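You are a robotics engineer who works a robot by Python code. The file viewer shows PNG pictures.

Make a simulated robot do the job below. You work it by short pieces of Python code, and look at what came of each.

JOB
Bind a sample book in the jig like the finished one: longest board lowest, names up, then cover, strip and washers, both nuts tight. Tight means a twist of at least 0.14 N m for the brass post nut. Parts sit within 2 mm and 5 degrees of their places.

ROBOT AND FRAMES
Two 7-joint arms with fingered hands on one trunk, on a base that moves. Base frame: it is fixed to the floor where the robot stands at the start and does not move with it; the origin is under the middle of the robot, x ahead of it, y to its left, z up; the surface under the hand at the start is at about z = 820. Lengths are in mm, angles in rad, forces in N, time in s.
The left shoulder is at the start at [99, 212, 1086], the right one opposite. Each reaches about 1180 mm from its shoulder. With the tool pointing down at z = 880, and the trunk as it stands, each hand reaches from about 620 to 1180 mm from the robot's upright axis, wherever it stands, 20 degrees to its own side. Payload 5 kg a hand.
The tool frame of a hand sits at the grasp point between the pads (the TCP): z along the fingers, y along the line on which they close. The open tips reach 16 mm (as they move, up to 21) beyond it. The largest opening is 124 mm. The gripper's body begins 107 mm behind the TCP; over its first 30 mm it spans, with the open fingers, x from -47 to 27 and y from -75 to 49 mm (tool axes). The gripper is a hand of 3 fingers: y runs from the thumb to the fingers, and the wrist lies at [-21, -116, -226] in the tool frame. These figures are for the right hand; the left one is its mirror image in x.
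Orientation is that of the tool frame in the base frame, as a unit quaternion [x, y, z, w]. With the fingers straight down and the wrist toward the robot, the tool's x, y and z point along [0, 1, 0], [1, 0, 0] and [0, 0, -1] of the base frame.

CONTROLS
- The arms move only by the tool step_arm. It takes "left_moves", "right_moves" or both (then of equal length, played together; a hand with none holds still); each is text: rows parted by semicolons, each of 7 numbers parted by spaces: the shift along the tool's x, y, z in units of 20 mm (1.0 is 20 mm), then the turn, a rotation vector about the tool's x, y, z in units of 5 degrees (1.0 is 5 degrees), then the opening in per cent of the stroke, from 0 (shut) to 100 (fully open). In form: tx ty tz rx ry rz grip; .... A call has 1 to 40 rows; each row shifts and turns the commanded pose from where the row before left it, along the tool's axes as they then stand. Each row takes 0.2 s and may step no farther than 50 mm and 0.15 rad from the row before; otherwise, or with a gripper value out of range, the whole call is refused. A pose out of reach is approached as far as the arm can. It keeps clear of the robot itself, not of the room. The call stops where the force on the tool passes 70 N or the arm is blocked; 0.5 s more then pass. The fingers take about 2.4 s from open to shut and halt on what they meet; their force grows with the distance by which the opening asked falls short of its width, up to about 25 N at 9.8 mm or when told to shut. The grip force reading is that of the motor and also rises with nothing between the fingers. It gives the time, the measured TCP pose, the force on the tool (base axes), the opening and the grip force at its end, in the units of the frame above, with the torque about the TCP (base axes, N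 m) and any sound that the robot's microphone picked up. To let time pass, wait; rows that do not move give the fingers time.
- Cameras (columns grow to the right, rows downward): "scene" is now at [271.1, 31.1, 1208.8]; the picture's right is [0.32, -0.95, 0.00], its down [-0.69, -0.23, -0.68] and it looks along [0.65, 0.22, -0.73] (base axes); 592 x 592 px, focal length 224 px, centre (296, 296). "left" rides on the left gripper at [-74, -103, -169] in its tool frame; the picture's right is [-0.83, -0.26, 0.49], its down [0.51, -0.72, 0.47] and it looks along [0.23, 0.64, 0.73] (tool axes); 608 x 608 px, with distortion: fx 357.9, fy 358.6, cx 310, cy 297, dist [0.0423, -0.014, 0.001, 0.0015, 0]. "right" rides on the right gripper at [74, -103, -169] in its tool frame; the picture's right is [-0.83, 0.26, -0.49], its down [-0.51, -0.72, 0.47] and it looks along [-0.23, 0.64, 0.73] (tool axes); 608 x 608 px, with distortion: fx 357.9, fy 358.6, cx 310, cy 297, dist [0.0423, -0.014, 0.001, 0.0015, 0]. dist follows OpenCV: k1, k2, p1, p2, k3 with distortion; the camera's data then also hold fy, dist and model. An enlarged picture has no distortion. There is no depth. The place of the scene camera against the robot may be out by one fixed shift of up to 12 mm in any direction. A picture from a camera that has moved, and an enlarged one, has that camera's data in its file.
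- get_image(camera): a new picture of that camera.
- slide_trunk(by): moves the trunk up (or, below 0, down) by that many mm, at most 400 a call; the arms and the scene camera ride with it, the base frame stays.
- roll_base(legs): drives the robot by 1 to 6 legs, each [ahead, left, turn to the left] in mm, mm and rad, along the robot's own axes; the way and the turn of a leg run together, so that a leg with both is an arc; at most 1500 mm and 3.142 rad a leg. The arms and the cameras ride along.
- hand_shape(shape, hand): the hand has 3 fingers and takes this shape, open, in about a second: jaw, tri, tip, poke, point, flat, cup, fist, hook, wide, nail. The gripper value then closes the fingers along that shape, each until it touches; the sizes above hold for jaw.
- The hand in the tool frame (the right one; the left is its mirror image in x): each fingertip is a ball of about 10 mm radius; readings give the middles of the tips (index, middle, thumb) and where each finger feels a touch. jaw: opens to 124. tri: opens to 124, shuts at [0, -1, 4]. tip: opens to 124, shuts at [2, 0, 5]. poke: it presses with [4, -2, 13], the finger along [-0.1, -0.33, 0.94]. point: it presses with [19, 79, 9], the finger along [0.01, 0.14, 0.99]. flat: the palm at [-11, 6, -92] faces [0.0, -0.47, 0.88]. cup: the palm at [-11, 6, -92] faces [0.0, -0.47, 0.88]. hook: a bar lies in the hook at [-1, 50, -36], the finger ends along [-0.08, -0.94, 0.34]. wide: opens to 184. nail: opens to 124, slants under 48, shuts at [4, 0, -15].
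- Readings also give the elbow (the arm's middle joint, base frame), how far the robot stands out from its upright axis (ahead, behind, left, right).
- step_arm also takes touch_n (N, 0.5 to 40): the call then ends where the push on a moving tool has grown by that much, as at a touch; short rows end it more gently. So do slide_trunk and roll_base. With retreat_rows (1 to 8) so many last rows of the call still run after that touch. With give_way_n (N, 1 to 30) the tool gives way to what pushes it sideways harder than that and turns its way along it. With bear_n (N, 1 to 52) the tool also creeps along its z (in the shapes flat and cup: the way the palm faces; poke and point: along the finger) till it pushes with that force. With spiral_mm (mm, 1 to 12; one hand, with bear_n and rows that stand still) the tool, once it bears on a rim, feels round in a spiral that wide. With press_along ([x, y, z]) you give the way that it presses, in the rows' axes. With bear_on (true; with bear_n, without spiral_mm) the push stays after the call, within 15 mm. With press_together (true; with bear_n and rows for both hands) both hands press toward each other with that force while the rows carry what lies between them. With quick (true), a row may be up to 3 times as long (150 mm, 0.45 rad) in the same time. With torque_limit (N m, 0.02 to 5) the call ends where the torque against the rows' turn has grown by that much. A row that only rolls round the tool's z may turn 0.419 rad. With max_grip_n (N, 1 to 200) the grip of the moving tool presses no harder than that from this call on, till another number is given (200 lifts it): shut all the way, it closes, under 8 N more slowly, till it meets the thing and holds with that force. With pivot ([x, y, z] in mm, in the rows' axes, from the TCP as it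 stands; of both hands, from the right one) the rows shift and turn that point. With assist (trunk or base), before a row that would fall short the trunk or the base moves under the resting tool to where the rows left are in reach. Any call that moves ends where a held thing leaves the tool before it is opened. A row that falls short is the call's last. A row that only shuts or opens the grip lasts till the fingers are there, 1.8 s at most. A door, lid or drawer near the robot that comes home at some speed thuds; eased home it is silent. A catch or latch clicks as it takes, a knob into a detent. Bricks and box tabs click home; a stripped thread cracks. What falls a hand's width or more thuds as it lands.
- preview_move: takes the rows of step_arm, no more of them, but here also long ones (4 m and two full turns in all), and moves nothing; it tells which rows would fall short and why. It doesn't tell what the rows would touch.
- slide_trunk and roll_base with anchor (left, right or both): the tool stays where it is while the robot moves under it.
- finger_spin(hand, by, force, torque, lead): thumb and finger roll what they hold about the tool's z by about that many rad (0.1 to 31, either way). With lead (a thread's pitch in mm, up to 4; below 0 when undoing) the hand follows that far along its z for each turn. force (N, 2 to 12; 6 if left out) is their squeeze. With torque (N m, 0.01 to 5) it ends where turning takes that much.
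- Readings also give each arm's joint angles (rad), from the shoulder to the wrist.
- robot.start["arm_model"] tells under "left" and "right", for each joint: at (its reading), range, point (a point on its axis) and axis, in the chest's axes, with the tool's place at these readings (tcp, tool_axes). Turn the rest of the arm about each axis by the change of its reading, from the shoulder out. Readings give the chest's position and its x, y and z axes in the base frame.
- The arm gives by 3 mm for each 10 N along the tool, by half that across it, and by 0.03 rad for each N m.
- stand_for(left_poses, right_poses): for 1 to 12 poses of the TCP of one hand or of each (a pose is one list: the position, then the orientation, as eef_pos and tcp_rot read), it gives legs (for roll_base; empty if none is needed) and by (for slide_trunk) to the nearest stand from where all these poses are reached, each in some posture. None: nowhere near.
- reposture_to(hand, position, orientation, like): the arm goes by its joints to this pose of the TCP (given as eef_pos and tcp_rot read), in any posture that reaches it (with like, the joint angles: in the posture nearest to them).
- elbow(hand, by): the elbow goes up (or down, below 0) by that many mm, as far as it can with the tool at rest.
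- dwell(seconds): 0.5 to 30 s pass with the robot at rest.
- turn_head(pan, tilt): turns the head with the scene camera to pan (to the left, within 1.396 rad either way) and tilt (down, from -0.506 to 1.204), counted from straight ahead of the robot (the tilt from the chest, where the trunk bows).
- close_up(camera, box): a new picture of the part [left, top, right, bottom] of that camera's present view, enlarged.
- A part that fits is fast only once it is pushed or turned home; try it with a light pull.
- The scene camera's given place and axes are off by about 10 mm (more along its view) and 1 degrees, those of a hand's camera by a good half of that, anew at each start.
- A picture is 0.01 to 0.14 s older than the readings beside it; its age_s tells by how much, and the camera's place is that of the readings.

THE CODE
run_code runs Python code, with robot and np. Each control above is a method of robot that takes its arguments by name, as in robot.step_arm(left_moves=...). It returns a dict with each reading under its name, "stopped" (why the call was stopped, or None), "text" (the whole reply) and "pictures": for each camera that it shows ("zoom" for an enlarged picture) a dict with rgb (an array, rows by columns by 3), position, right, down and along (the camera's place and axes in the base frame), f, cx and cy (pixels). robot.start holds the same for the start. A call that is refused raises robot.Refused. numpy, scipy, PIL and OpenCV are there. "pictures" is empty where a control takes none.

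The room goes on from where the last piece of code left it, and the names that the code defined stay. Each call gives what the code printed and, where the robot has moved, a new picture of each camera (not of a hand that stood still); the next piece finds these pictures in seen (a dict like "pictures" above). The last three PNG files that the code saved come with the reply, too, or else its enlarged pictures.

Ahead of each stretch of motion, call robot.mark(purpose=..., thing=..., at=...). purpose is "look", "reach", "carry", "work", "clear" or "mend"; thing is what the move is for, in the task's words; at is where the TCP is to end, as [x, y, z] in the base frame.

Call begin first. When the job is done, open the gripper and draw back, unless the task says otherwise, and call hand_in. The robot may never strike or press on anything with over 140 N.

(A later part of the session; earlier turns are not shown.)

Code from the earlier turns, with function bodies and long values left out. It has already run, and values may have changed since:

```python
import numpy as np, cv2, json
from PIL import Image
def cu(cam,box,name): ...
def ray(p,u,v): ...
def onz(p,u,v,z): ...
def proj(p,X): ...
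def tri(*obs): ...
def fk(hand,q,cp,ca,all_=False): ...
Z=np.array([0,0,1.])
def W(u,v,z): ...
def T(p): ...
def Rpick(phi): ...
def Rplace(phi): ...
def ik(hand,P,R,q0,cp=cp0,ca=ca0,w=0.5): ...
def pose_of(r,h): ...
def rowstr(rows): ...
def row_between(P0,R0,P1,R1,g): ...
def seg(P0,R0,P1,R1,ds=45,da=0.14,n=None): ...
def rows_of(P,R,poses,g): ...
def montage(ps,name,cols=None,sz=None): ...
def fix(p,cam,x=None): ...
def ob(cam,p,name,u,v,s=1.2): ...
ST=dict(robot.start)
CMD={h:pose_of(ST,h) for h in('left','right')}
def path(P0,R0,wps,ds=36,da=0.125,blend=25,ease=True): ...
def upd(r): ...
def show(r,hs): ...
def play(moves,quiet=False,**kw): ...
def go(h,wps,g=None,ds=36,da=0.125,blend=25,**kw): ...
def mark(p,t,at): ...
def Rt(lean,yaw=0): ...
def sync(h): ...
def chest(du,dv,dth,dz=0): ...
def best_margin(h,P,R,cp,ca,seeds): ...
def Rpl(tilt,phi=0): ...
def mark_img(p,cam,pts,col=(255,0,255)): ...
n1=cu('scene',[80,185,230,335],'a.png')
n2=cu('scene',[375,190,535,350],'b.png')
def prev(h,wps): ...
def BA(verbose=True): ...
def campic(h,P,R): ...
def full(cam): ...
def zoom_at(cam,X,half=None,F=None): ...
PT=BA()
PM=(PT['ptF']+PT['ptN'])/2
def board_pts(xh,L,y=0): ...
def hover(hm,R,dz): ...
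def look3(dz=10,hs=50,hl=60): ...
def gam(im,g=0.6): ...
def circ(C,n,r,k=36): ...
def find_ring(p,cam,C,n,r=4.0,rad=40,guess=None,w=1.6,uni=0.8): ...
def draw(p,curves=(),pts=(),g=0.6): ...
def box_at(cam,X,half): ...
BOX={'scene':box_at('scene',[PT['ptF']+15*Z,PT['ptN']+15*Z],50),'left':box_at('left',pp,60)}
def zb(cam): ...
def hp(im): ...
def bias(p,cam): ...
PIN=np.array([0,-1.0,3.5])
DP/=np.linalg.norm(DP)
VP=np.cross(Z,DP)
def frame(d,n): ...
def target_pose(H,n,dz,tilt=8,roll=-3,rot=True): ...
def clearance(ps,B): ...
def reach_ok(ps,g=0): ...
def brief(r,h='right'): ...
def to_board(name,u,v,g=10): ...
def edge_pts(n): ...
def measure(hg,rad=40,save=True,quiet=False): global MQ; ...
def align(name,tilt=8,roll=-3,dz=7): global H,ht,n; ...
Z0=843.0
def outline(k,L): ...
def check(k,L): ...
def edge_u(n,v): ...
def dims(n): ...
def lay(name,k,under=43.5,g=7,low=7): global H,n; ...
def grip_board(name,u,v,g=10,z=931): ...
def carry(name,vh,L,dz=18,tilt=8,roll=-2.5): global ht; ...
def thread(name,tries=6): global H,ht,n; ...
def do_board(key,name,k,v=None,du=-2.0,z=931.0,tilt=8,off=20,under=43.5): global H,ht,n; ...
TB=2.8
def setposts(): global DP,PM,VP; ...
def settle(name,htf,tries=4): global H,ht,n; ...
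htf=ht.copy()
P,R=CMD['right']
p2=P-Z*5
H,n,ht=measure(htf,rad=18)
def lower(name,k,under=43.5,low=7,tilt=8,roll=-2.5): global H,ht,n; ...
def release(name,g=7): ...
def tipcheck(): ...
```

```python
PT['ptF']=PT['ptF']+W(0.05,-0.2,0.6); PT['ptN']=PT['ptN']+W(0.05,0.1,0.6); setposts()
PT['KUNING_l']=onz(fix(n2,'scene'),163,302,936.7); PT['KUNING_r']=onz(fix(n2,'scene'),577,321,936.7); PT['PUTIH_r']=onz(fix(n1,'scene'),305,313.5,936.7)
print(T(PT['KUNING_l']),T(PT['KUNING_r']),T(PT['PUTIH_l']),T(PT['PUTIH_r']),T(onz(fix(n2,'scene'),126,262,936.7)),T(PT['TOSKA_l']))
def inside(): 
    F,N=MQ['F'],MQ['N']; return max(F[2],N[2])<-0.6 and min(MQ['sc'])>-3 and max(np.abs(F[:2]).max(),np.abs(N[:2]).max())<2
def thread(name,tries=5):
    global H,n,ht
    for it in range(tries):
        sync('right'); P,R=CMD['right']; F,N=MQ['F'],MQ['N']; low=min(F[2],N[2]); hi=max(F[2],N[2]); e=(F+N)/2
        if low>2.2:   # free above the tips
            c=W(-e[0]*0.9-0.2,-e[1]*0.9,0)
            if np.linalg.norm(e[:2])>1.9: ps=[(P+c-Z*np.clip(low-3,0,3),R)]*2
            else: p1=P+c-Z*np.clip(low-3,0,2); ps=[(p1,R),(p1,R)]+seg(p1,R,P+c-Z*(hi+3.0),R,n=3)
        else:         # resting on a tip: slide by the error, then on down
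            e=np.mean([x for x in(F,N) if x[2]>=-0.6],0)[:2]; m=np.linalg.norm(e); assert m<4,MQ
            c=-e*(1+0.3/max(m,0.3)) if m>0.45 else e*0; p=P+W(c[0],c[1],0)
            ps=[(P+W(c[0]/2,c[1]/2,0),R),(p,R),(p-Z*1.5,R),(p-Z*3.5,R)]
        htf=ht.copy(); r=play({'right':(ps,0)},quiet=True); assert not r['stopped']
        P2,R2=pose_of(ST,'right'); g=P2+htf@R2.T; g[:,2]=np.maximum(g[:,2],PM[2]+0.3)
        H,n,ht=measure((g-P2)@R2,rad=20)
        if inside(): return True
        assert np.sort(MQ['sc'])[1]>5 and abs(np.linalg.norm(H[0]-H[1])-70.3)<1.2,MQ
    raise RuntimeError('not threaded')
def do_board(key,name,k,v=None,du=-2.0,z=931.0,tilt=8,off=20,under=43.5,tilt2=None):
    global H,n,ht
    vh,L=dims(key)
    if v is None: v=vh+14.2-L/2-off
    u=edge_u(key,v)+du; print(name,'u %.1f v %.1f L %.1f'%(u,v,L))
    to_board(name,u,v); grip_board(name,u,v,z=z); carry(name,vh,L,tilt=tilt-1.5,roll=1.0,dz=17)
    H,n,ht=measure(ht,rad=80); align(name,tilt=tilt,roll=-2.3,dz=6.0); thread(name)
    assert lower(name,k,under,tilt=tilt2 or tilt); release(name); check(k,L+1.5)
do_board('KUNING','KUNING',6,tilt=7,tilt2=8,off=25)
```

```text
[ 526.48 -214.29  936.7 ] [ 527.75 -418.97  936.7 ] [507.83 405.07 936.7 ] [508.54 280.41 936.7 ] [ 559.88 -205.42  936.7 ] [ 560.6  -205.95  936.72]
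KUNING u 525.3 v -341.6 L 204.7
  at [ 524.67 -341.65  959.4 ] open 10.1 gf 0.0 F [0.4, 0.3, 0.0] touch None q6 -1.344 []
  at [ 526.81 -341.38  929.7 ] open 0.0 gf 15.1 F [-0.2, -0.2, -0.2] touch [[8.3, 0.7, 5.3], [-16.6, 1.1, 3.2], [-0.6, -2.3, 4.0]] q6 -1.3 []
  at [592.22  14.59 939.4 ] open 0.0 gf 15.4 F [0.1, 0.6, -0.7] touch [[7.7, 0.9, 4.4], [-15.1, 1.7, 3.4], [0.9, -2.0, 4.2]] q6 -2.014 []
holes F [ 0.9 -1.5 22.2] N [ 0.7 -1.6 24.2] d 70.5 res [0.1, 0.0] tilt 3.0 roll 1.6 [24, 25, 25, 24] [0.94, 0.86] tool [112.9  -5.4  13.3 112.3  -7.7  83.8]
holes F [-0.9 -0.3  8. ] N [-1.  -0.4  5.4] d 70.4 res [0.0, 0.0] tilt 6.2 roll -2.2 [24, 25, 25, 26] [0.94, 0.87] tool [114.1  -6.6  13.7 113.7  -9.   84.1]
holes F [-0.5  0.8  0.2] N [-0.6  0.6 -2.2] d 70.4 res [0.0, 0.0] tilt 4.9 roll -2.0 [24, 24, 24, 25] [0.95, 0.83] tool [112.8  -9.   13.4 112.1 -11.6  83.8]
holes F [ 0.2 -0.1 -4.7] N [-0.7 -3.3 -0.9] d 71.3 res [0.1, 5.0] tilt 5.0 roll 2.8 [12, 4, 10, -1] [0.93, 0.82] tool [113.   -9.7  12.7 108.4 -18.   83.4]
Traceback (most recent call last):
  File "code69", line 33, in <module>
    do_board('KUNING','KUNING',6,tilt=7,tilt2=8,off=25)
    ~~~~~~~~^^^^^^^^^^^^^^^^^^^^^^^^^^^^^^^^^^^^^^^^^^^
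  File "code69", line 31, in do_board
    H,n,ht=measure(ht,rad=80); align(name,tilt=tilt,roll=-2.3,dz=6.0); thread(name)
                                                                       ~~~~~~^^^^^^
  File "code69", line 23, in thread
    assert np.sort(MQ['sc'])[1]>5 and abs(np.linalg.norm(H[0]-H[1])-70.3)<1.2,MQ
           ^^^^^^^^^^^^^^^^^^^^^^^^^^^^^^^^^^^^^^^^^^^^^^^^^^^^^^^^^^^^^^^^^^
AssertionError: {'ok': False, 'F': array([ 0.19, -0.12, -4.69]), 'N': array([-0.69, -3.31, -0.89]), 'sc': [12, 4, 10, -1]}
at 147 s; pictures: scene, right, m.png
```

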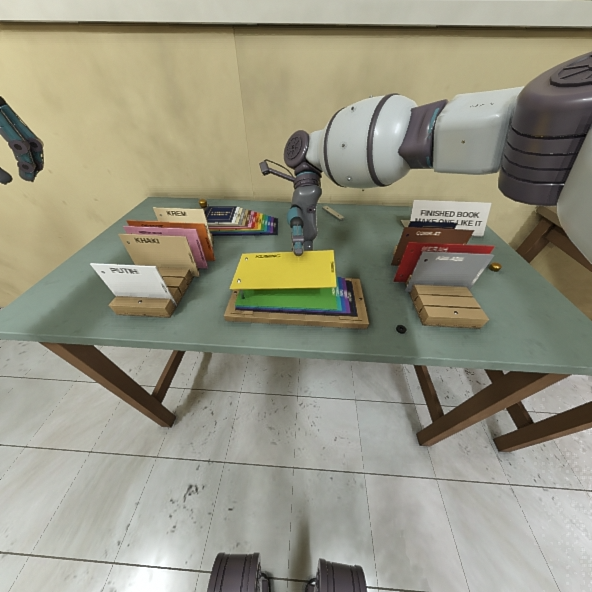

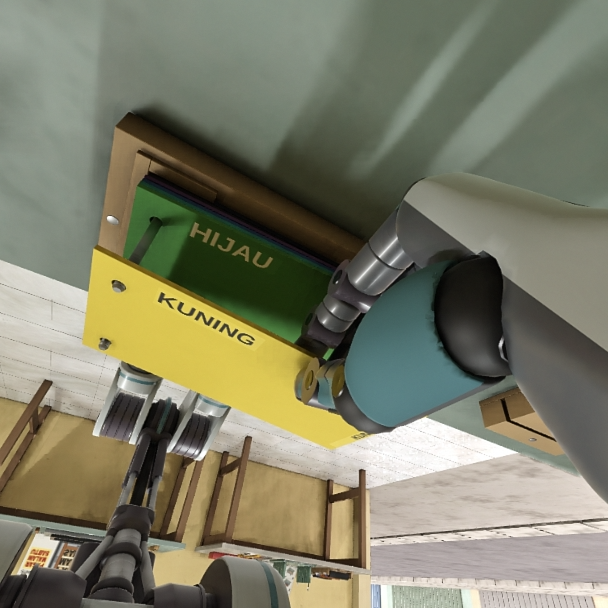

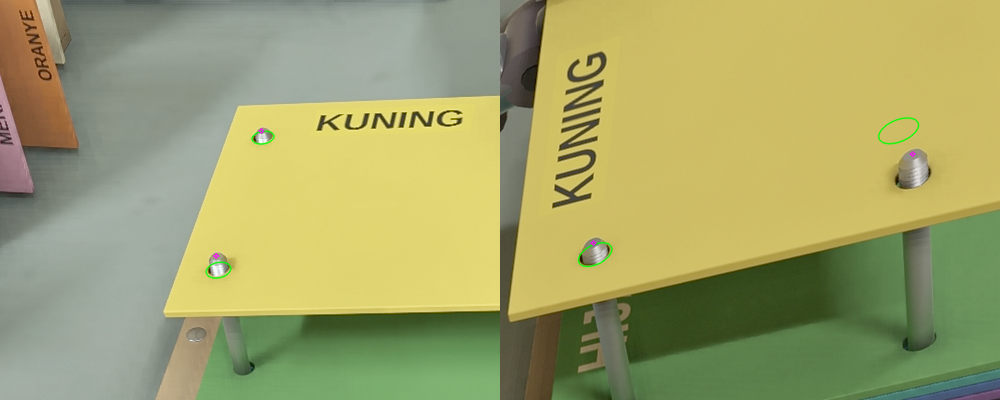

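```python
def inside():
    sc=MQ['sc']; st=[]
    for k,x in enumerate((MQ['F'],MQ['N'])):
        a_,b_=sc[k],sc[k+2]
        st.append('in' if min(a_,b_)>=7 and x[2]<0.3 and np.abs(x[:2]).max()<1.8 else 'lost' if max(a_,b_)<14 and min(a_,b_)<7 else 'out')
    if 'out' in st: return False
    if st==['in','lost']: MQ['N']=MQ['F']-[0,0,2.5]
    if st==['lost','in']: MQ['F']=MQ['N']-[0,0,1.0]
    if st==['lost','lost']: MQ['F']=MQ['N']=np.array([0,0,-6.])
    return True
def thread(name,tries=5):
    global H,n,ht
    for it in range(tries):
        sync('right'); P,R=CMD['right']; F,N=MQ['F'],MQ['N']; low=min(F[2],N[2]); hi=max(F[2],N[2]); e=(F+N)/2
        if low>2.2:
            c=W(-e[0]*0.9-0.2,-e[1]*0.9,0)
            if np.linalg.norm(e[:2])>1.9: ps=[(P+c-Z*np.clip(low-3,0,3),R)]*2
            else: p1=P+c-Z*np.clip(low-3,0,2); ps=[(p1,R),(p1,R)]+seg(p1,R,P+c-Z*(hi+3.0),R,n=3)
        else:
            e=np.mean([x for x in(F,N) if x[2]>=0.3] or [F],0)[:2]; m=np.linalg.norm(e); assert m<4,MQ
            c=-e*(1+0.3/max(m,0.3)) if m>0.45 else e*0; p=P+W(c[0],c[1],0)
            ps=[(P+W(c[0]/2,c[1]/2,0),R),(p,R),(p-Z*1.5,R),(p-Z*3.5,R)]
        htf=ht.copy(); r=play({'right':(ps,0)},quiet=True); assert not r['stopped']
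        P2,R2=pose_of(ST,'right'); g=P2+htf@R2.T; free=(g[:,2]-PM[2]).min()>3; g[:,2]=np.maximum(g[:,2],PM[2]+0.3)
        H,n,ht=measure((g-P2)@R2,rad=20)
        if not free and inside():
            if min(MQ['sc'])<7: ht=htf
            return True
        assert np.sort(MQ['sc'])[1]>5 and abs(np.linalg.norm(H[0]-H[1])-70.3)<1.2,MQ
    raise RuntimeError('not threaded')
print(inside()); ht=np.array([[113,-9.7,13],[112.3,-12.2,83.4]])
assert lower('KUNING',6); release('KUNING'); check(6,203)
```

```text
True
  at [590.65  15.71 902.3 ] open 0.0 gf 14.8 F [-0.3, -0.4, 0.2] touch [[7.4, 1.4, 5.1], [-15.8, 2.3, 3.6], [-0.1, -2.1, 3.3]] q6 -1.969 []
  holes expected at [-26.  -28.8]
  ring scores at the tips [6, -10, -4, 2]
  at [623.35  17.17 905.  ] open 8.7 gf 0.1 F [-0.2, 0.3, -0.2] touch None q6 -2.018 []
at 151 s; pictures: scene, right, m.png, n.png
```

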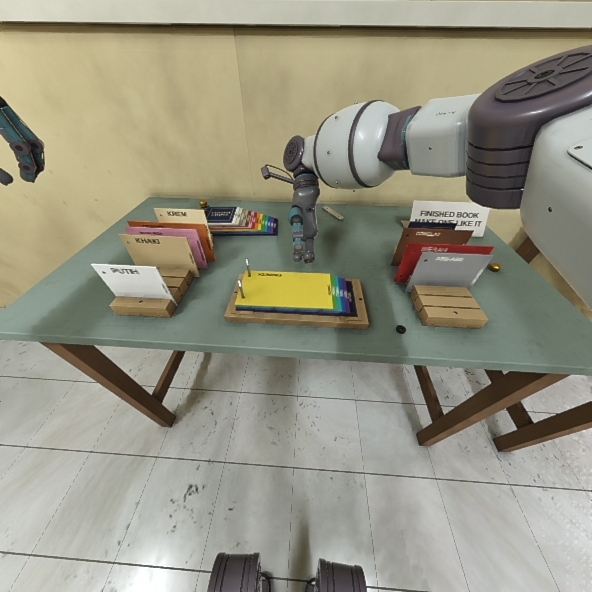

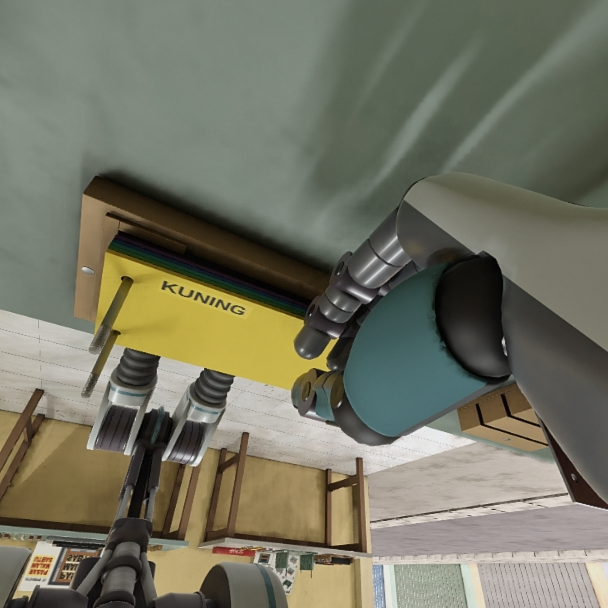

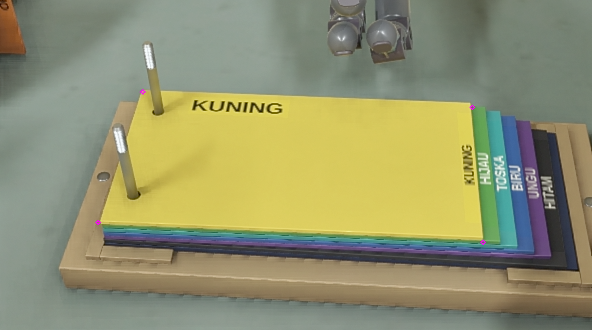

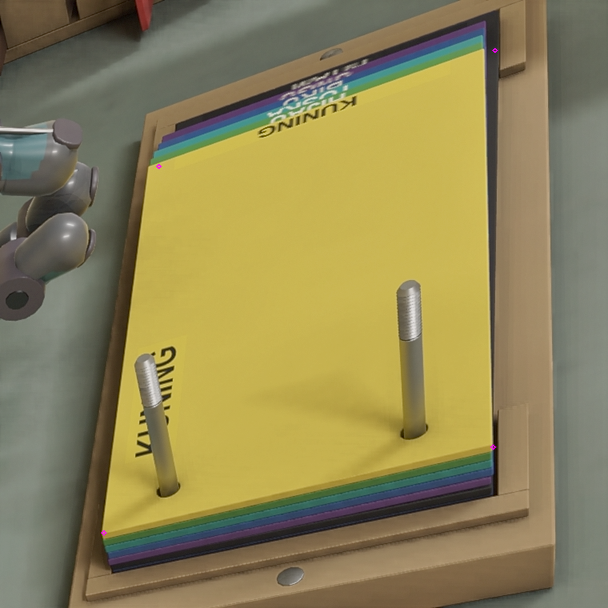

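```python
import os
def check(k,L):
    O=outline(k,L); p0=zb('left'); bs,q=bias(p0,'left'); p=zoom_at('left',O,75); bs=bs*p['f']/p0['f']
    Image.fromarray(draw(p,[],proj(fix(p,'left'),O)+bs,0.75)).save('m.png')
do_board('ORANYE','ORANYE',7,tilt=7,tilt2=8,off=28)
```

```text
ORANYE u 675.1 v 314.9 L 190.6
  at [674.85 314.14 957.5 ] open 12.1 gf 0.0 F [-0.2, 0.1, -0.2] touch None q6 -1.452 []
  at [676.69 316.45 930.6 ] open 0.6 gf 15.0 F [-0.6, -0.5, -0.2] touch [[8.8, 1.2, 4.0], [-16.1, 0.5, 5.1], [-0.3, -1.7, 2.7]] q6 -1.477 []
  at [592.03  18.66 939.7 ] open 0.1 gf 15.3 F [1.1, 0.2, -0.9] touch [[9.0, 0.9, 4.8], [-15.2, 0.8, 4.4], [0.1, -2.2, 2.1]] q6 -2.016 []
holes F [-1.8 -0.8 17.6] N [-2.  -1.  18.3] d 70.4 res [0.0, 0.0] tilt 5.6 roll 0.5 [24, 25, 25, 24] [0.89, 0.86] tool [110.   -0.5  16.2 109.2  -1.3  86.6]
holes F [-0.   0.7  7. ] N [-0.1  0.5  4.6] d 70.3 res [0.0, 0.0] tilt 6.1 roll -2.0 [25, 25, 25, 25] [0.9, 0.88] tool [110.3  -1.3  17.5 109.3  -2.2  87.8]
holes F [-0.6  0.1 -2.7] N [-6.2 -2.9  0.7] d 76.0 res [0.1, 0.9] tilt 6.1 roll 2.3 [22, 8, 22, -1] [0.9, 0.84] tool [111.4  -2.2  15.8 107.2  -8.9  91.4]
  at [592.21  19.34 903.3 ] open 0.0 gf 14.7 F [-0.1, -0.4, -0.2] touch [[9.0, 0.7, 5.5], [-15.3, 1.1, 4.4], [0.0, -2.3, 2.5]] q6 -1.96 []
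  holes expected at [-24.7 -27.7]
  ring scores at the tips [3, -5, -4, 2]
  at [624.87  18.64 907.5 ] open 7.0 gf 0.0 F [0.0, 0.0, 0.0] touch None q6 -2.014 []
at 169 s; pictures: scene, right, m.png
```

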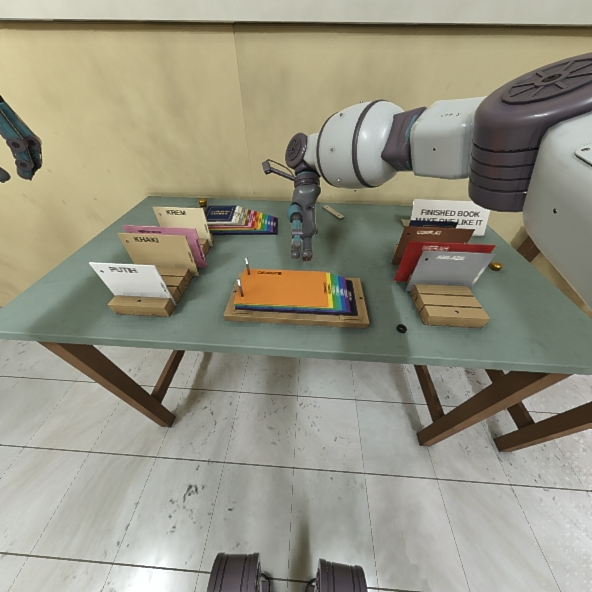

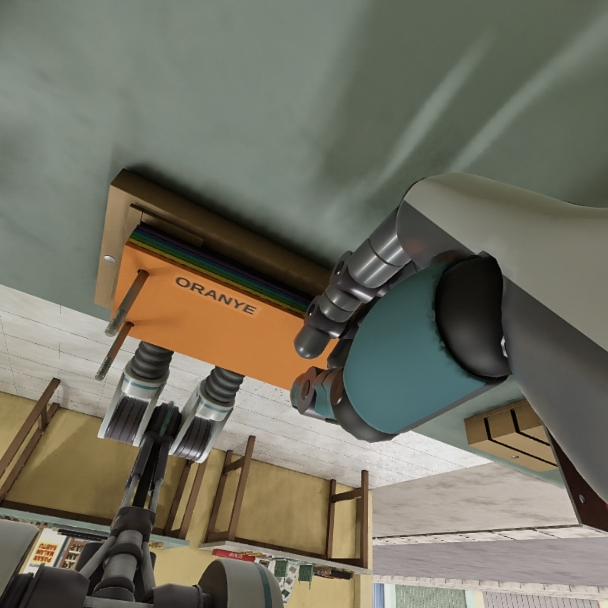

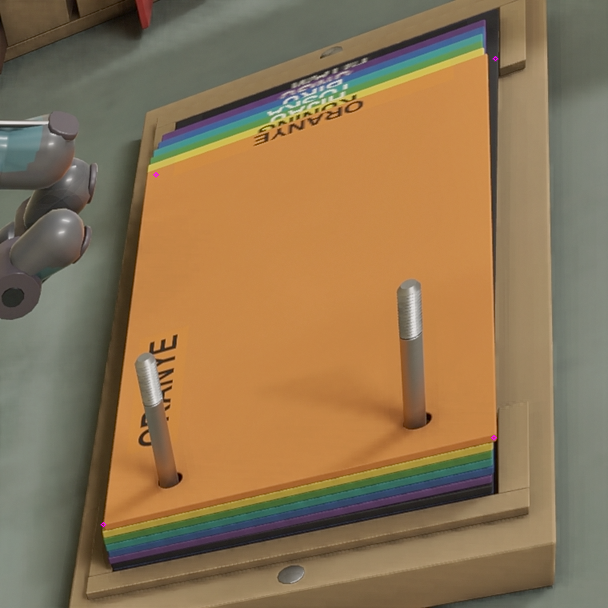

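```python
def release(name,g=6):
    sync('right'); P,R=CMD['right']; pe=P+W(32,0,5)
    mark('clear','board '+name,pe)
    r=play({'right':([(P+W(0,0,1),R),(P+W(0,0,3),R),(P+W(4,0,4),R),(P+W(12,0,4),R),(P+W(23,0,4),R),(pe,R)],g)},quiet=True); brief(r)
do_board('MERAH','MERAH',8,tilt=7,tilt2=8,off=30,under=35)
```

```text
MERAH u 626.8 v -346.6 L 183.5
  at [ 628.23 -345.4   958.5 ] open 13.0 gf 0.0 F [0.3, 0.1, 0.3] touch None q6 -1.243 []
  at [ 625.61 -345.96  930.6 ] open 0.0 gf 14.9 F [-0.1, 0.6, 0.7] touch [[8.1, 0.6, 5.5], [-15.0, -0.4, 5.6], [0.3, -2.6, 3.0]] q6 -1.21 []
  resync right
  at [595.18  18.88 935.9 ] open 0.0 gf 15.3 F [0.4, 0.3, -0.4] touch [[8.2, 0.3, 4.5], [-16.5, 1.4, 3.3], [-0.3, -3.4, 4.3]] q6 -2.014 []
holes F [-1.9 -0.7 22.4] N [-2.  -2.5 26. ] d 70.5 res [0.1, 0.0] tilt 1.5 roll 2.9 [25, 24, 24, 22] [0.95, 0.85] tool [109.1  -8.9  18.9 106.8 -12.4  89.2]
holes F [-0.8  0.5  8.4] N [-0.7  0.6  5.4] d 70.2 res [0.1, 0.1] tilt 7.0 roll -2.4 [25, 25, 25, 23] [0.94, 0.86] tool [107.4  -8.6  18.  105.3 -12.2  88.1]
holes F [-0.2  0.1 -2.5] N [ 0.   0.1 -5.4] d 70.0 res [0.1, 0.2] tilt 7.1 roll -2.4 [24, 11, 24, 5] [0.93, 0.82] tool [108.5  -8.5  18.1 106.2 -11.9  88. ]
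  at [593.65  20.93 897.9 ] open 0.0 gf 15.2 F [0.3, 0.4, -0.1] touch [[7.4, -0.4, 5.2], [-16.2, 0.6, 3.3], [-0.2, -2.5, 4.1]] q6 -1.932 []
  holes expected at [-27.5 -30.3]
  ring scores at the tips [6, -9, -5, 2]
  at [624.45  20.19 900.7 ] open 7.3 gf 0.1 F [0.1, 0.2, 0.1] touch None q6 -1.997 []
at 187 s; pictures: scene, right, m.png
```

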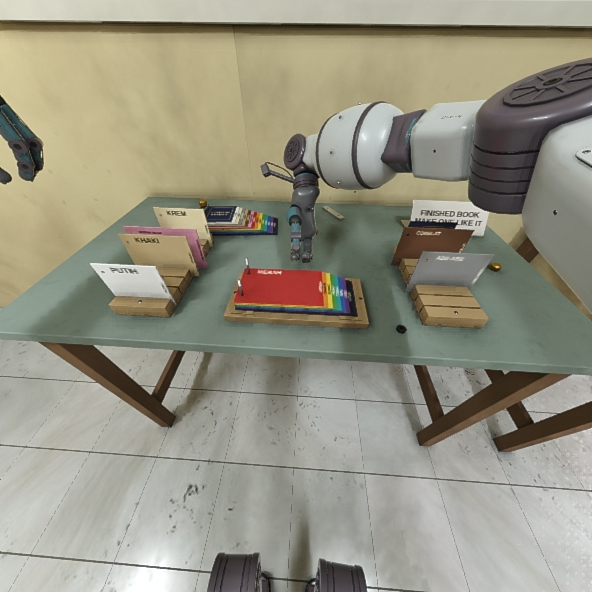

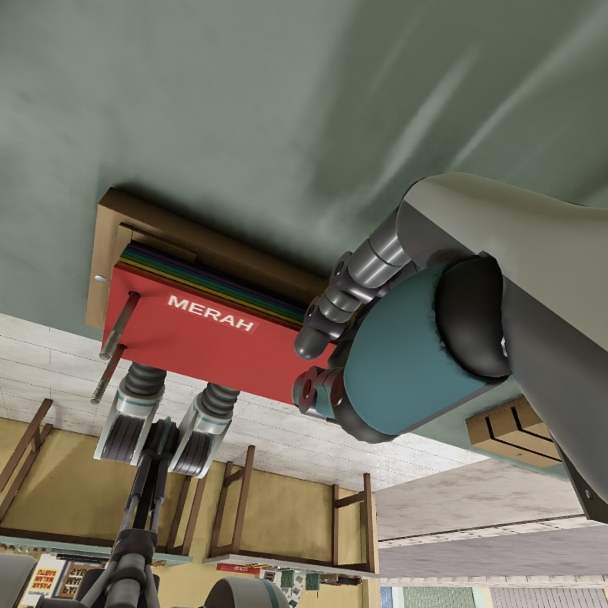

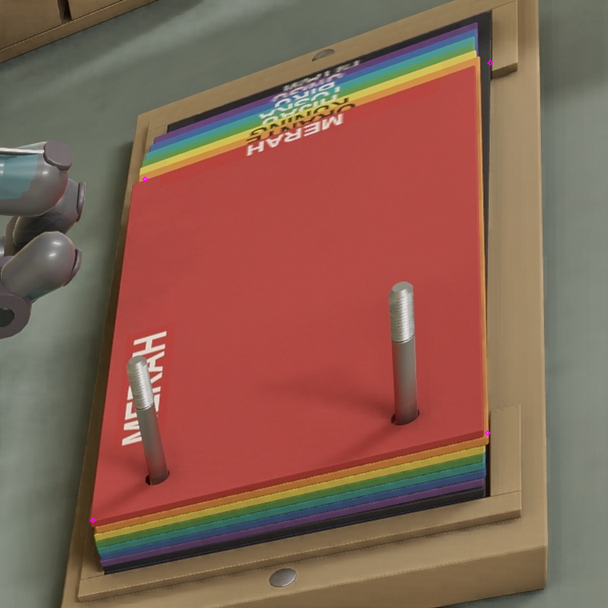

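```python
do_board('MM','MERAH MUDA',9,tilt=7,tilt2=8,off=30,under=29)
```

```text
MERAH MUDA u 641.1 v 313.1 L 172.2
  at [643.37 314.63 959.7 ] open 12.7 gf 0.1 F [0.2, 0.3, 0.1] touch None q6 -1.47 []
  at [641.39 312.15 932.3 ] open 1.3 gf 14.7 F [0.6, -0.2, 0.0] touch [[8.6, 1.1, 4.6], [-15.4, 1.0, 4.9], [-0.2, -2.3, 2.8]] q6 -1.503 []
  at [593.24  23.72 937.1 ] open 0.3 gf 14.7 F [0.4, 0.3, -0.2] touch [[8.4, 1.2, 4.8], [-16.2, 1.1, 3.6], [-0.5, -2.7, 3.2]] q6 -2.011 []
holes F [ 0.4  1.1 17.6] N [ 0.4  1.6 19.4] d 70.2 res [0.1, 0.2] tilt 4.5 roll 1.5 [26, 26, 26, 26] [0.84, 0.84] tool [106.6  -2.3  15.8 106.   -4.5  86. ]
holes F [2.2 0.6 7.5] N [2.2 1.7 5.1] d 70.2 res [0.1, 0.2] tilt 6.8 roll -1.9 [26, 26, 26, 26] [0.77, 0.83] tool [106.3  -2.5  13.7 106.8  -4.9  83.9]
holes F [-0.3  0.1  7.1] N [-0.4  0.3  3.8] d 70.4 res [0.1, 0.1] tilt 6.4 roll -2.7 [26, 26, 26, 26] [0.75, 0.85] tool [107.2  -4.2  13.4 107.9  -6.5  83.7]
holes F [ 0.8 -0.4 -3.6] N [ 1.  -0.6 -7.4] d 70.1 res [0.1, 0.1] tilt 6.4 roll -3.1 [18, 4, 17, 2] [0.66, 0.83] tool [105.9  -4.   13.2 106.4  -5.8  83.3]
right uvz [592.64  24.6  900.  ] err [0.5  0.25 5.6 ] [ 0.38 -0.22 -0.37] open 0.4 gf 14.8 F [0.7, 0.3, 0.9] Tq [-0.04, -0.11, 0.0] elbow [ 499.56 -270.19 1145.  ] q [2.344, 0.194, -1.991, 1.108, 2.438, -1.963, 0.935]
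  t 203.1 stopped: stopped in row 7 (right hand): the force on the tool changed by as much as was asked; the commanded pose now lies on the row's line, as far along as the tool got ["right joints allow a turn about the tool's z of: [0.349, -2.269]", "stopped in row 7 (right hand): the force on the tool changed by as much as was asked; the commanded pose now lies on the row's line, as far along as the tool got"]
  resync right
  at [592.64  24.6  900.  ] open 0.4 gf 14.8 F [0.7, 0.3, 0.9] touch [[8.9, -0.3, 3.9], [-15.6, -0.5, 4.0], [0.2, -3.3, 3.2]] q6 -1.963 []
  holes expected at [-26.2 -29.1]
  ring scores at the tips [6, -11, -2, 4]
  at [622.72  25.5  906.  ] open 6.8 gf 0.0 F [0.0, 0.2, -1.1] touch None q6 -2.012 []
at 205 s; pictures: scene, right, m.png
```

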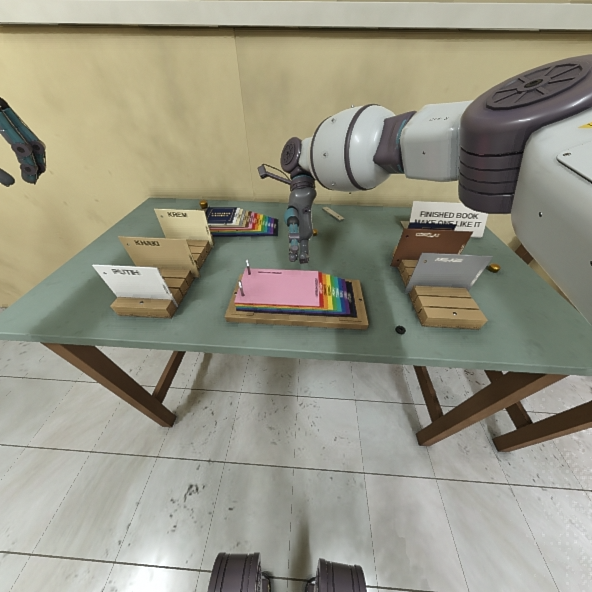

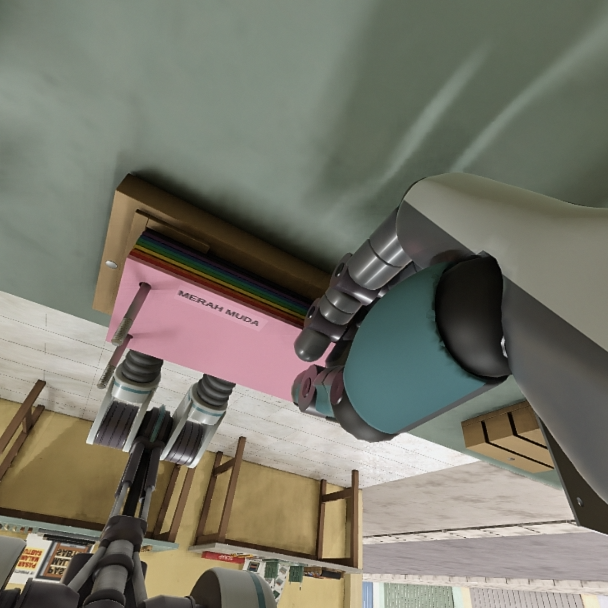

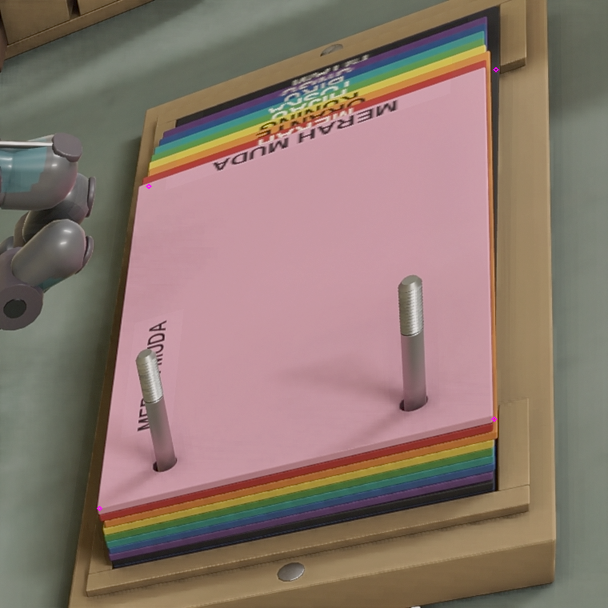

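```python
_bias=bias
def bias(p,cam):
    if cam=='scene': return np.array([0.2,-0.25]),1.0
    return _bias(p,cam)
s2=cu('scene',[375,195,515,335],'a.png'); s3=cu('scene',[85,185,225,325],'b.png')
Image.fromarray(full('left')['rgb']).save('c.png')
```

```text
at 205 s; pictures: a.png, b.png, c.png
```

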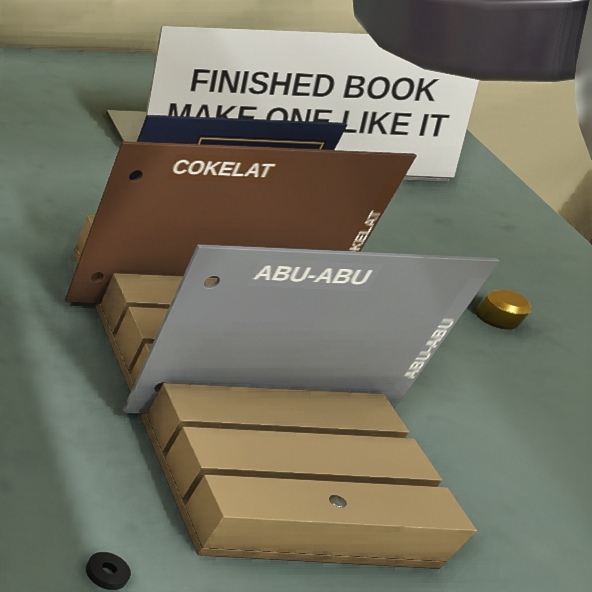

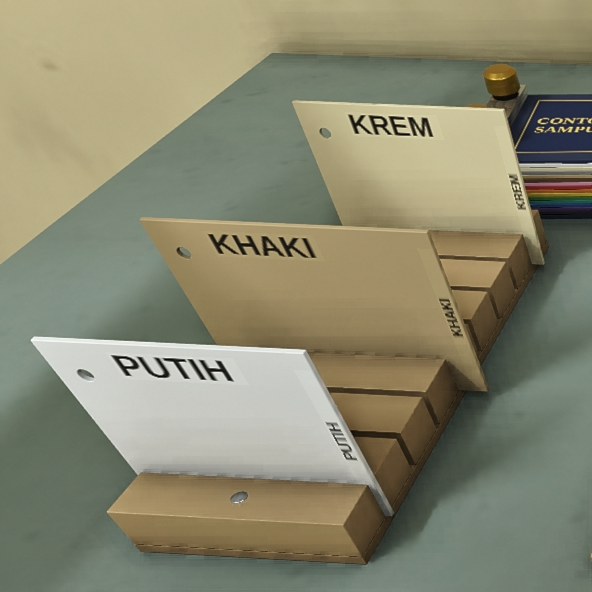

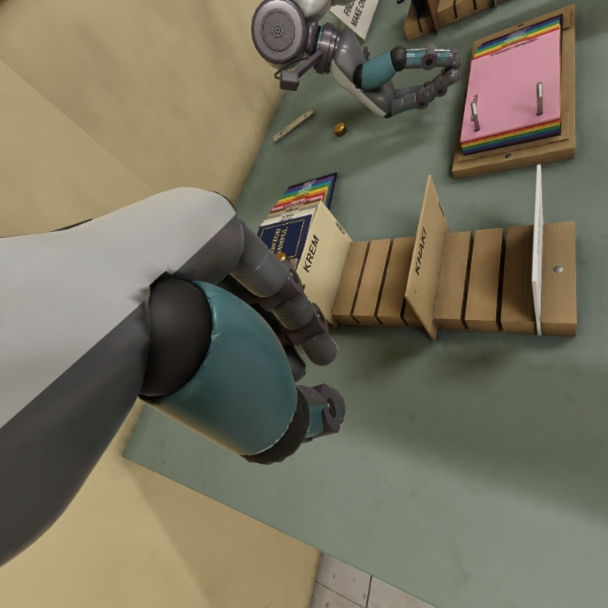

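```python
for nm,p,a_,b_ in(('COVER',s2,(147,116),(348,124)),('COK',s2,(123,141),(416,154)),('ABU',s2,(198,245),(498,260)),('KREM',s3,(293,100),(504,109)),('KHAKI',s3,(140,218),(431,230)),('PUTIH',s3,(32,337),(305,349))):
    l,r_=onz(fix(p,'scene'),*a_,936.7),onz(fix(p,'scene'),*b_,936.7)
    print(nm,T(l),T(r_),'old',T(PT[nm+'_l']),T(PT.get(nm+'_r',np.zeros(3))))
    if nm=='COVER': PT['COVER_r']=r_+(PT['COVER_l']-l)
    if nm in('KHAKI','PUTIH'): PT[nm+'_l'],PT[nm+'_r']=l,r_
do_board('COK','COKELAT',10,v=T(PT['COVER_r'])[1]+1.5,du=-3.5,z=931.3,tilt=7,tilt2=8,under=37)
```

```text
COVER [ 732.43 -259.02  936.7 ] [ 733.14 -377.44  936.7 ] old [ 731.77 -257.99  936.71] [0. 0. 0.]
COK [ 699.98 -235.9   936.7 ] [ 699.65 -400.84  936.7 ] old [ 697.33 -234.06  936.69] [ 698.   -399.78  936.73]
ABU [ 595.61 -244.18  936.7 ] [ 594.78 -389.55  936.7 ] old [ 594.44 -244.09  936.66] [ 594.85 -388.69  936.78]
KREM [749.42 413.61 936.7 ] [749.25 277.13 936.7 ] old [746.04 409.32 936.82] [745.75 276.28 936.74]
KHAKI [604.26 421.08 936.7 ] [605.74 264.97 936.7 ] old [608.93 419.44 936.62] [609.93 266.3  936.73]
PUTIH [502.02 406.02 936.7 ] [503.37 280.4  936.7 ] old [507.83 405.07 936.7 ] [508.54 280.41 936.7 ]
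COKELAT u 694.4 v -374.9 L 165.7
  at [ 697.77 -374.85  956.9 ] open 12.5 gf 0.0 F [-0.4, 0.1, 0.1] touch None q6 -1.175 []
  at [ 694.27 -375.6   931.8 ] open 1.6 gf 15.1 F [-0.2, 0.0, -0.3] touch [[8.7, 0.5, 4.0], [-14.4, 1.7, 5.2], [-1.0, -1.7, 3.1]] q6 -1.136 []
  at [592.07  -0.35 939.  ] open 1.5 gf 15.0 F [0.2, -0.3, -0.9] touch [[9.6, 2.2, 3.9], [-14.6, 1.7, 4.0], [-0.3, -1.9, 2.7]] q6 -2.012 []
holes F [-1.7 -0.7 10.5] N [-1.7 -1.2 11.8] d 70.3 res [0.0, 0.0] tilt 7.6 roll 0.9 [25, 26, 25, 23] [1.0, 0.84] tool [129.8   4.3  15.4 129.1   3.   85.7]
holes F [-0.3 -0.1  7.5] N [-0.3 -0.1  5.2] d 70.3 res [0.0, 0.0] tilt 6.8 roll -1.9 [25, 26, 26, 25] [1.0, 0.85] tool [129.    3.8  14.6 128.4   2.3  84.9]
holes F [-0.3 -0.3 -3.5] N [-0.2 -0.4 -5.2] d 70.1 res [0.1, 0.0] tilt 6.9 roll -1.4 [20, 12, 21, 7] [1.0, 0.82] tool [129.2   4.3  14.1 128.5   2.3  84.2]
  at [592.64   1.05 905.9 ] open 2.1 gf 15.0 F [0.4, -0.1, -0.1] touch [[8.9, 2.3, 3.5], [-14.6, -0.3, 4.3], [-0.7, -2.0, 3.2]] q6 -1.934 []
  holes expected at [-21.6 -23.4]
  ring scores at the tips [6, -1, -3, 4]
  at [624.53   0.55 910.1 ] open 7.9 gf 0.0 F [0.2, 0.4, 0.1] touch None q6 -2.004 []
at 222 s; pictures: scene, right, m.png
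```

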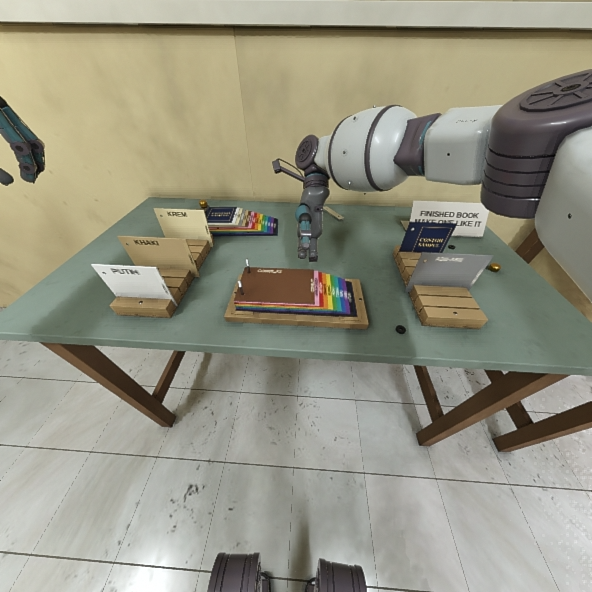

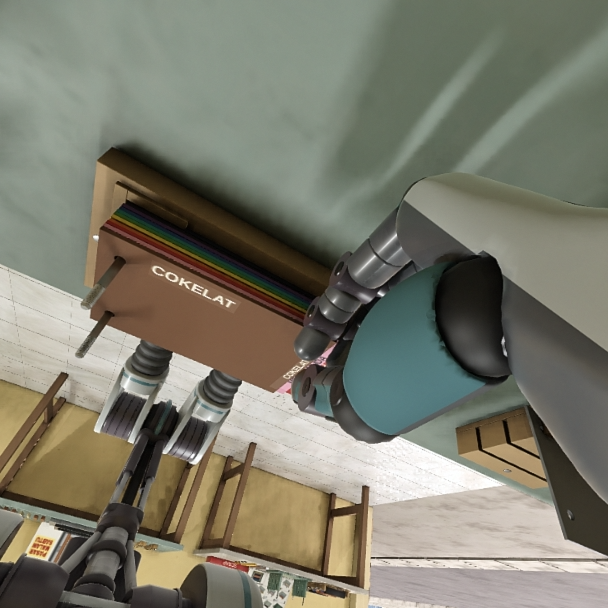

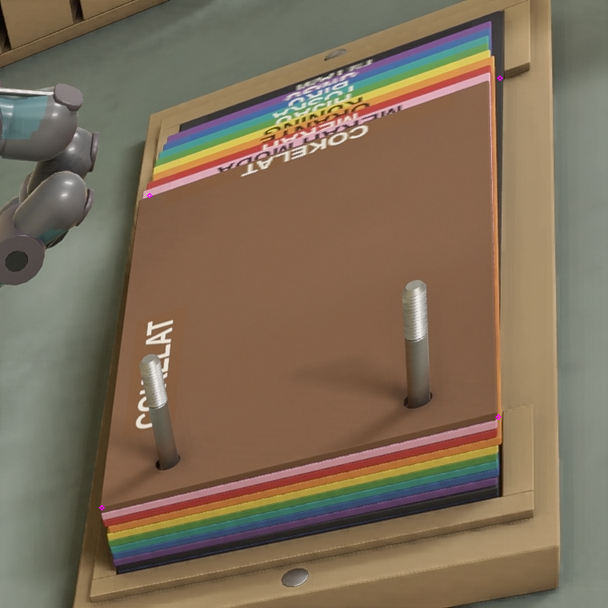

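```python
do_board('KHAKI','KHAKI',11,off=45,tilt=7,tilt2=8,under=37)
```

```text
KHAKI u 603.4 v 298.0 L 156.1
  at [604.61 296.56 957.4 ] open 11.8 gf 0.1 F [0.6, 0.1, 0.1] touch None q6 -1.424 []
  at [603.12 301.18 929.7 ] open 0.0 gf 14.7 F [0.7, -0.5, -0.2] touch [[8.3, 3.0, 5.4], [-16.4, 2.0, 5.4], [-0.1, -0.7, 3.2]] q6 -1.477 []
  at [592.19  23.27 940.5 ] open 0.0 gf 14.9 F [0.1, -0.1, -0.8] touch [[9.5, 3.0, 4.6], [-15.0, 2.5, 3.8], [0.2, -0.2, 2.9]] q6 -2.011 []
holes F [-0.7 -0.3 15.7] N [-0.7 -0.9 17.1] d 70.3 res [0.1, 0.0] tilt 7.3 roll 1.1 [26, 26, 26, 25] [1.0, 0.82] tool [106.3   3.   14.6 105.5   1.7  84.9]
holes F [ 0.3 -0.7  7.2] N [ 0.4 -0.9  4.2] d 70.3 res [0.1, 0.0] tilt 7.4 roll -2.5 [27, 27, 26, 26] [1.0, 0.81] tool [107.7   3.1  15.2 106.6   1.7  85.5]
holes F [-0.4  0.2 -2. ] N [-0.3 -0.2 -4.7] d 70.2 res [0.1, 0.0] tilt 6.8 roll -2.3 [26, 12, 26, 11] [1.0, 0.82] tool [107.3   2.3  16.  106.    0.7  86.2]
right uvz [591.04  22.02 909.5 ] err [-1.39 -0.47  1.5 ] [-0.37 -0.12  0.08] open 0.0 gf 14.6 F [0.8, 1.1, 0.6] Tq [-0.06, -0.04, -0.01] elbow [ 497.05 -283.89 1145.3 ] q [2.349, 0.225, -1.983, 1.129, 2.477, -1.932, 0.915]
  t 236.8 stopped: stopped in row 4 (right hand): the force on the tool changed by as much as was asked; the commanded pose now lies on the row's line, as far along as the tool got ["right joints allow a turn about the tool's z of: [0.524, -2.269]", "stopped in row 4 (right hand): the force on the tool changed by as much as was asked; the commanded pose now lies on the row's line, as far along as the tool got"]
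  resync right
  at [591.04  22.02 909.5 ] open 0.0 gf 14.6 F [0.8, 1.1, 0.6] touch [[8.4, 1.9, 4.6], [-15.0, 0.9, 3.7], [-0.6, -0.7, 3.1]] q6 -1.932 []
  holes expected at [-15.6 -18.3]
  ring scores at the tips [-2, 6, -1, 3]
  at [622.02  23.2  912.5 ] open 7.3 gf 0.1 F [-0.6, 0.1, -0.3] touch None q6 -2.005 []
at 238 s; pictures: scene, right, m.png
```

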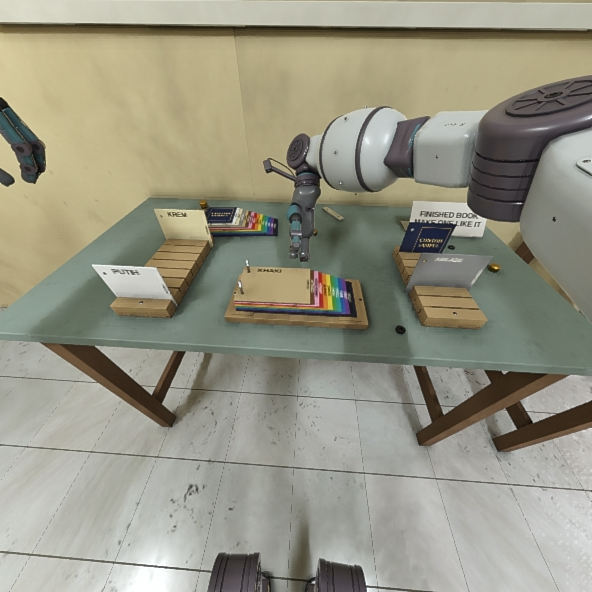

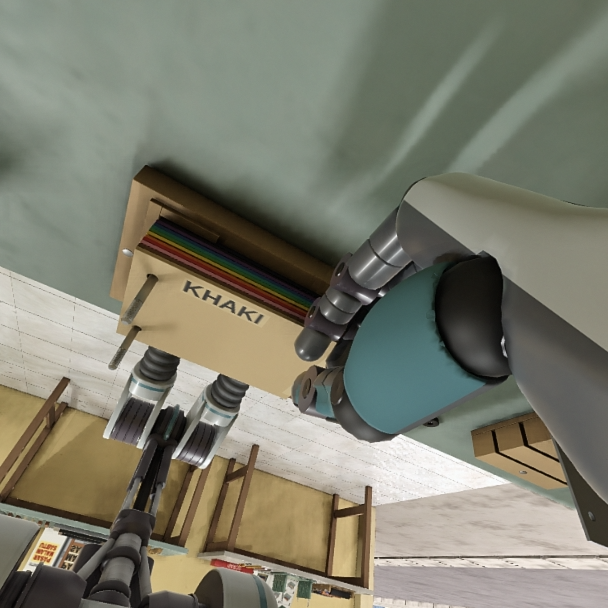

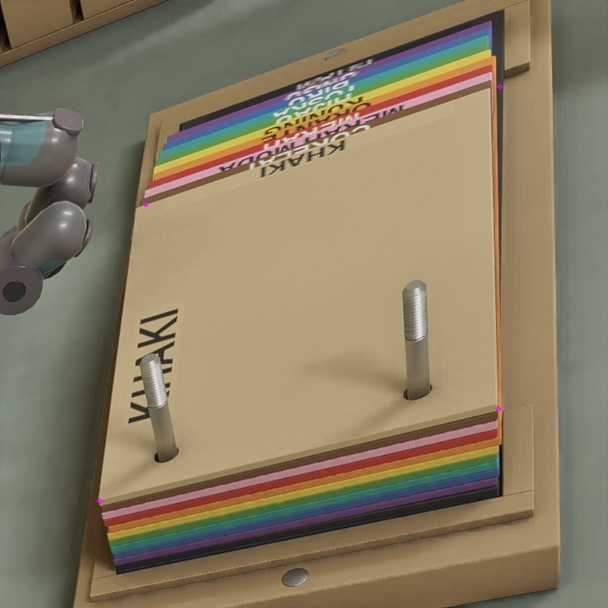

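```python
do_board('ABU','ABU-ABU',12,off=44,z=932,tilt=7.5,tilt2=9,under=38.5)
```

```text
ABU-ABU u 592.8 v -360.4 L 144.6
  at [ 595.55 -361.94  955.8 ] open 12.0 gf 0.0 F [0.2, 0.3, 0.4] touch None q6 -1.26 []
  at [ 594.24 -360.99  932.5 ] open 1.2 gf 15.5 F [1.1, 0.4, -0.2] touch [[9.3, 1.3, 4.9], [-14.3, 0.7, 3.9], [0.7, -2.6, 3.5]] q6 -1.229 []
  at [591.76  26.79 939.5 ] open 0.5 gf 15.1 F [-0.4, -0.2, -0.9] touch [[8.4, 0.3, 5.1], [-16.1, 0.7, 4.0], [0.3, -2.2, 3.8]] q6 -2.009 []
holes F [-2.4  1.  21.6] N [-2.6  0.9 23.9] d 70.4 res [0.2, 0.0] tilt 3.8 roll 1.8 [26, 26, 25, 24] [1.0, 0.83] tool [103.5  -3.7  15.7 103.1  -5.7  86.1]
holes F [ 0.4 -0.7  7.8] N [ 0.3 -0.7  5.1] d 70.4 res [0.1, 0.0] tilt 7.5 roll -2.3 [25, 26, 26, 25] [1.0, 0.83] tool [102.5  -3.6  15.5 102.   -5.7  85.9]
holes F [ 0.3  0.3 -2.5] N [ 0.3  0.  -5.1] d 70.3 res [0.1, 0.2] tilt 7.3 roll -2.2 [26, 15, 26, 10] [1.0, 0.81] tool [103.7  -4.2  15.2 103.2  -6.4  85.5]
  at [593.31  26.8  911.6 ] open 0.5 gf 15.1 F [0.1, -0.9, 0.2] touch [[7.6, 0.8, 3.8], [-15.5, 1.0, 4.1], [-0.3, -2.2, 3.6]] q6 -1.958 []
  holes expected at [-17.1 -20.4]
  ring scores at the tips [1, 5, 5, 2]
  at [626.4   27.33 916.5 ] open 7.8 gf 0.1 F [0.1, 0.2, 0.2] touch None q6 -2.011 []
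at 255 s; pictures: scene, right, m.png
```

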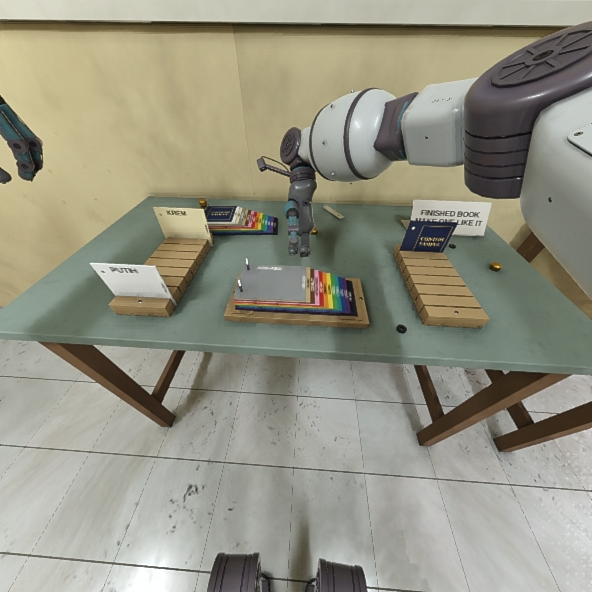

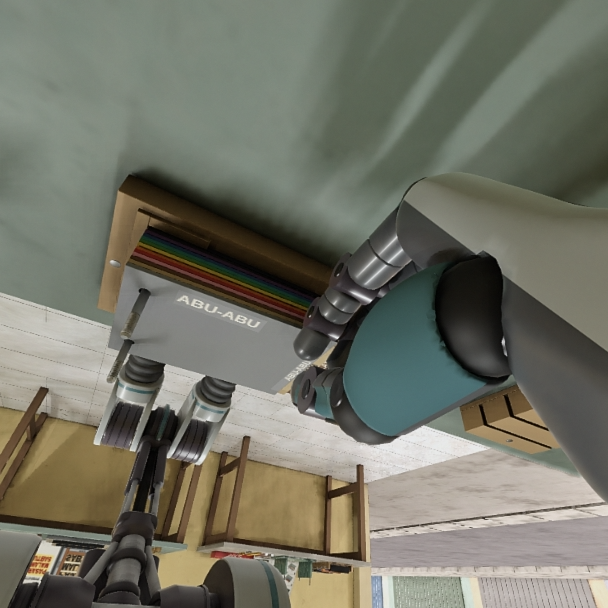

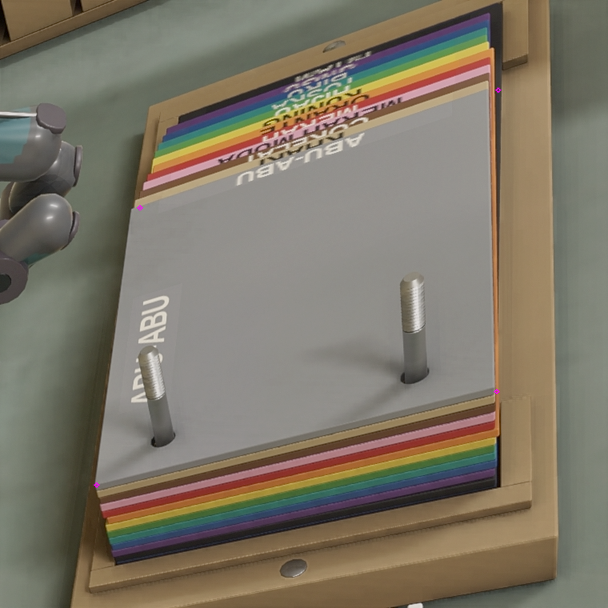

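```python
do_board('KREM','KREM',13,off=39,z=932,du=-1.5,tilt=8,tilt2=9.5,under=38.5)
```

```text
KREM u 744.3 v 303.8 L 133.0
  at [744.25 305.69 958.2 ] open 13.4 gf 0.0 F [0.5, -0.6, -0.1] touch None q6 -1.361 []
  at [743.8  301.57 931.6 ] open 0.6 gf 15.2 F [0.4, 0.1, -0.1] touch [[8.9, 0.3, 5.4], [-14.8, -0.5, 5.1], [-0.2, -3.3, 2.7]] q6 -1.428 []
  at [595.28  34.04 940.2 ] open 0.3 gf 14.7 F [-1.1, -0.1, -1.8] touch [[9.1, -0.2, 3.8], [-14.9, 0.1, 4.1], [0.2, -3.1, 3.1]] q6 -2.012 []
holes F [ 0.1  1.9 18. ] N [ 0.3  2.3 22.4] d 70.2 res [0.4, 0.0] tilt 6.8 roll 3.6 [26, 26, 25, 24] [1.0, 0.8] tool [97.5 -0.3 17.  97.3 -4.6 87. ]
holes F [0.1 0.3 7.9] N [0.2 0.  5.4] d 70.2 res [0.1, 0.2] tilt 7.1 roll -2.0 [26, 26, 26, 26] [1.0, 0.82] tool [97.3 -1.3 16.3 96.7 -5.7 86.4]
holes F [ 0.2 -0.2 -2.5] N [ 0.5 -0.3 -4.8] d 70.1 res [0.1, 0.1] tilt 7.6 roll -2.0 [26, 14, 26, 13] [1.0, 0.81] tool [97.1 -0.4 16.7 97.  -4.7 86.7]
  at [592.83  33.33 915.2 ] open 0.0 gf 14.6 F [-0.2, -0.2, -1.2] touch [[8.9, -0.4, 4.0], [-15.0, -0.3, 3.6], [0.3, -2.8, 3.7]] q6 -1.923 []
  holes expected at [-13.6 -16.8]
  ring scores at the tips [3, 4, 1, 3]
  at [624.19  33.58 920.6 ] open 5.4 gf 0.1 F [-0.1, 0.4, 0.0] touch None q6 -2.0 []
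at 271 s; pictures: scene, right, m.png
```

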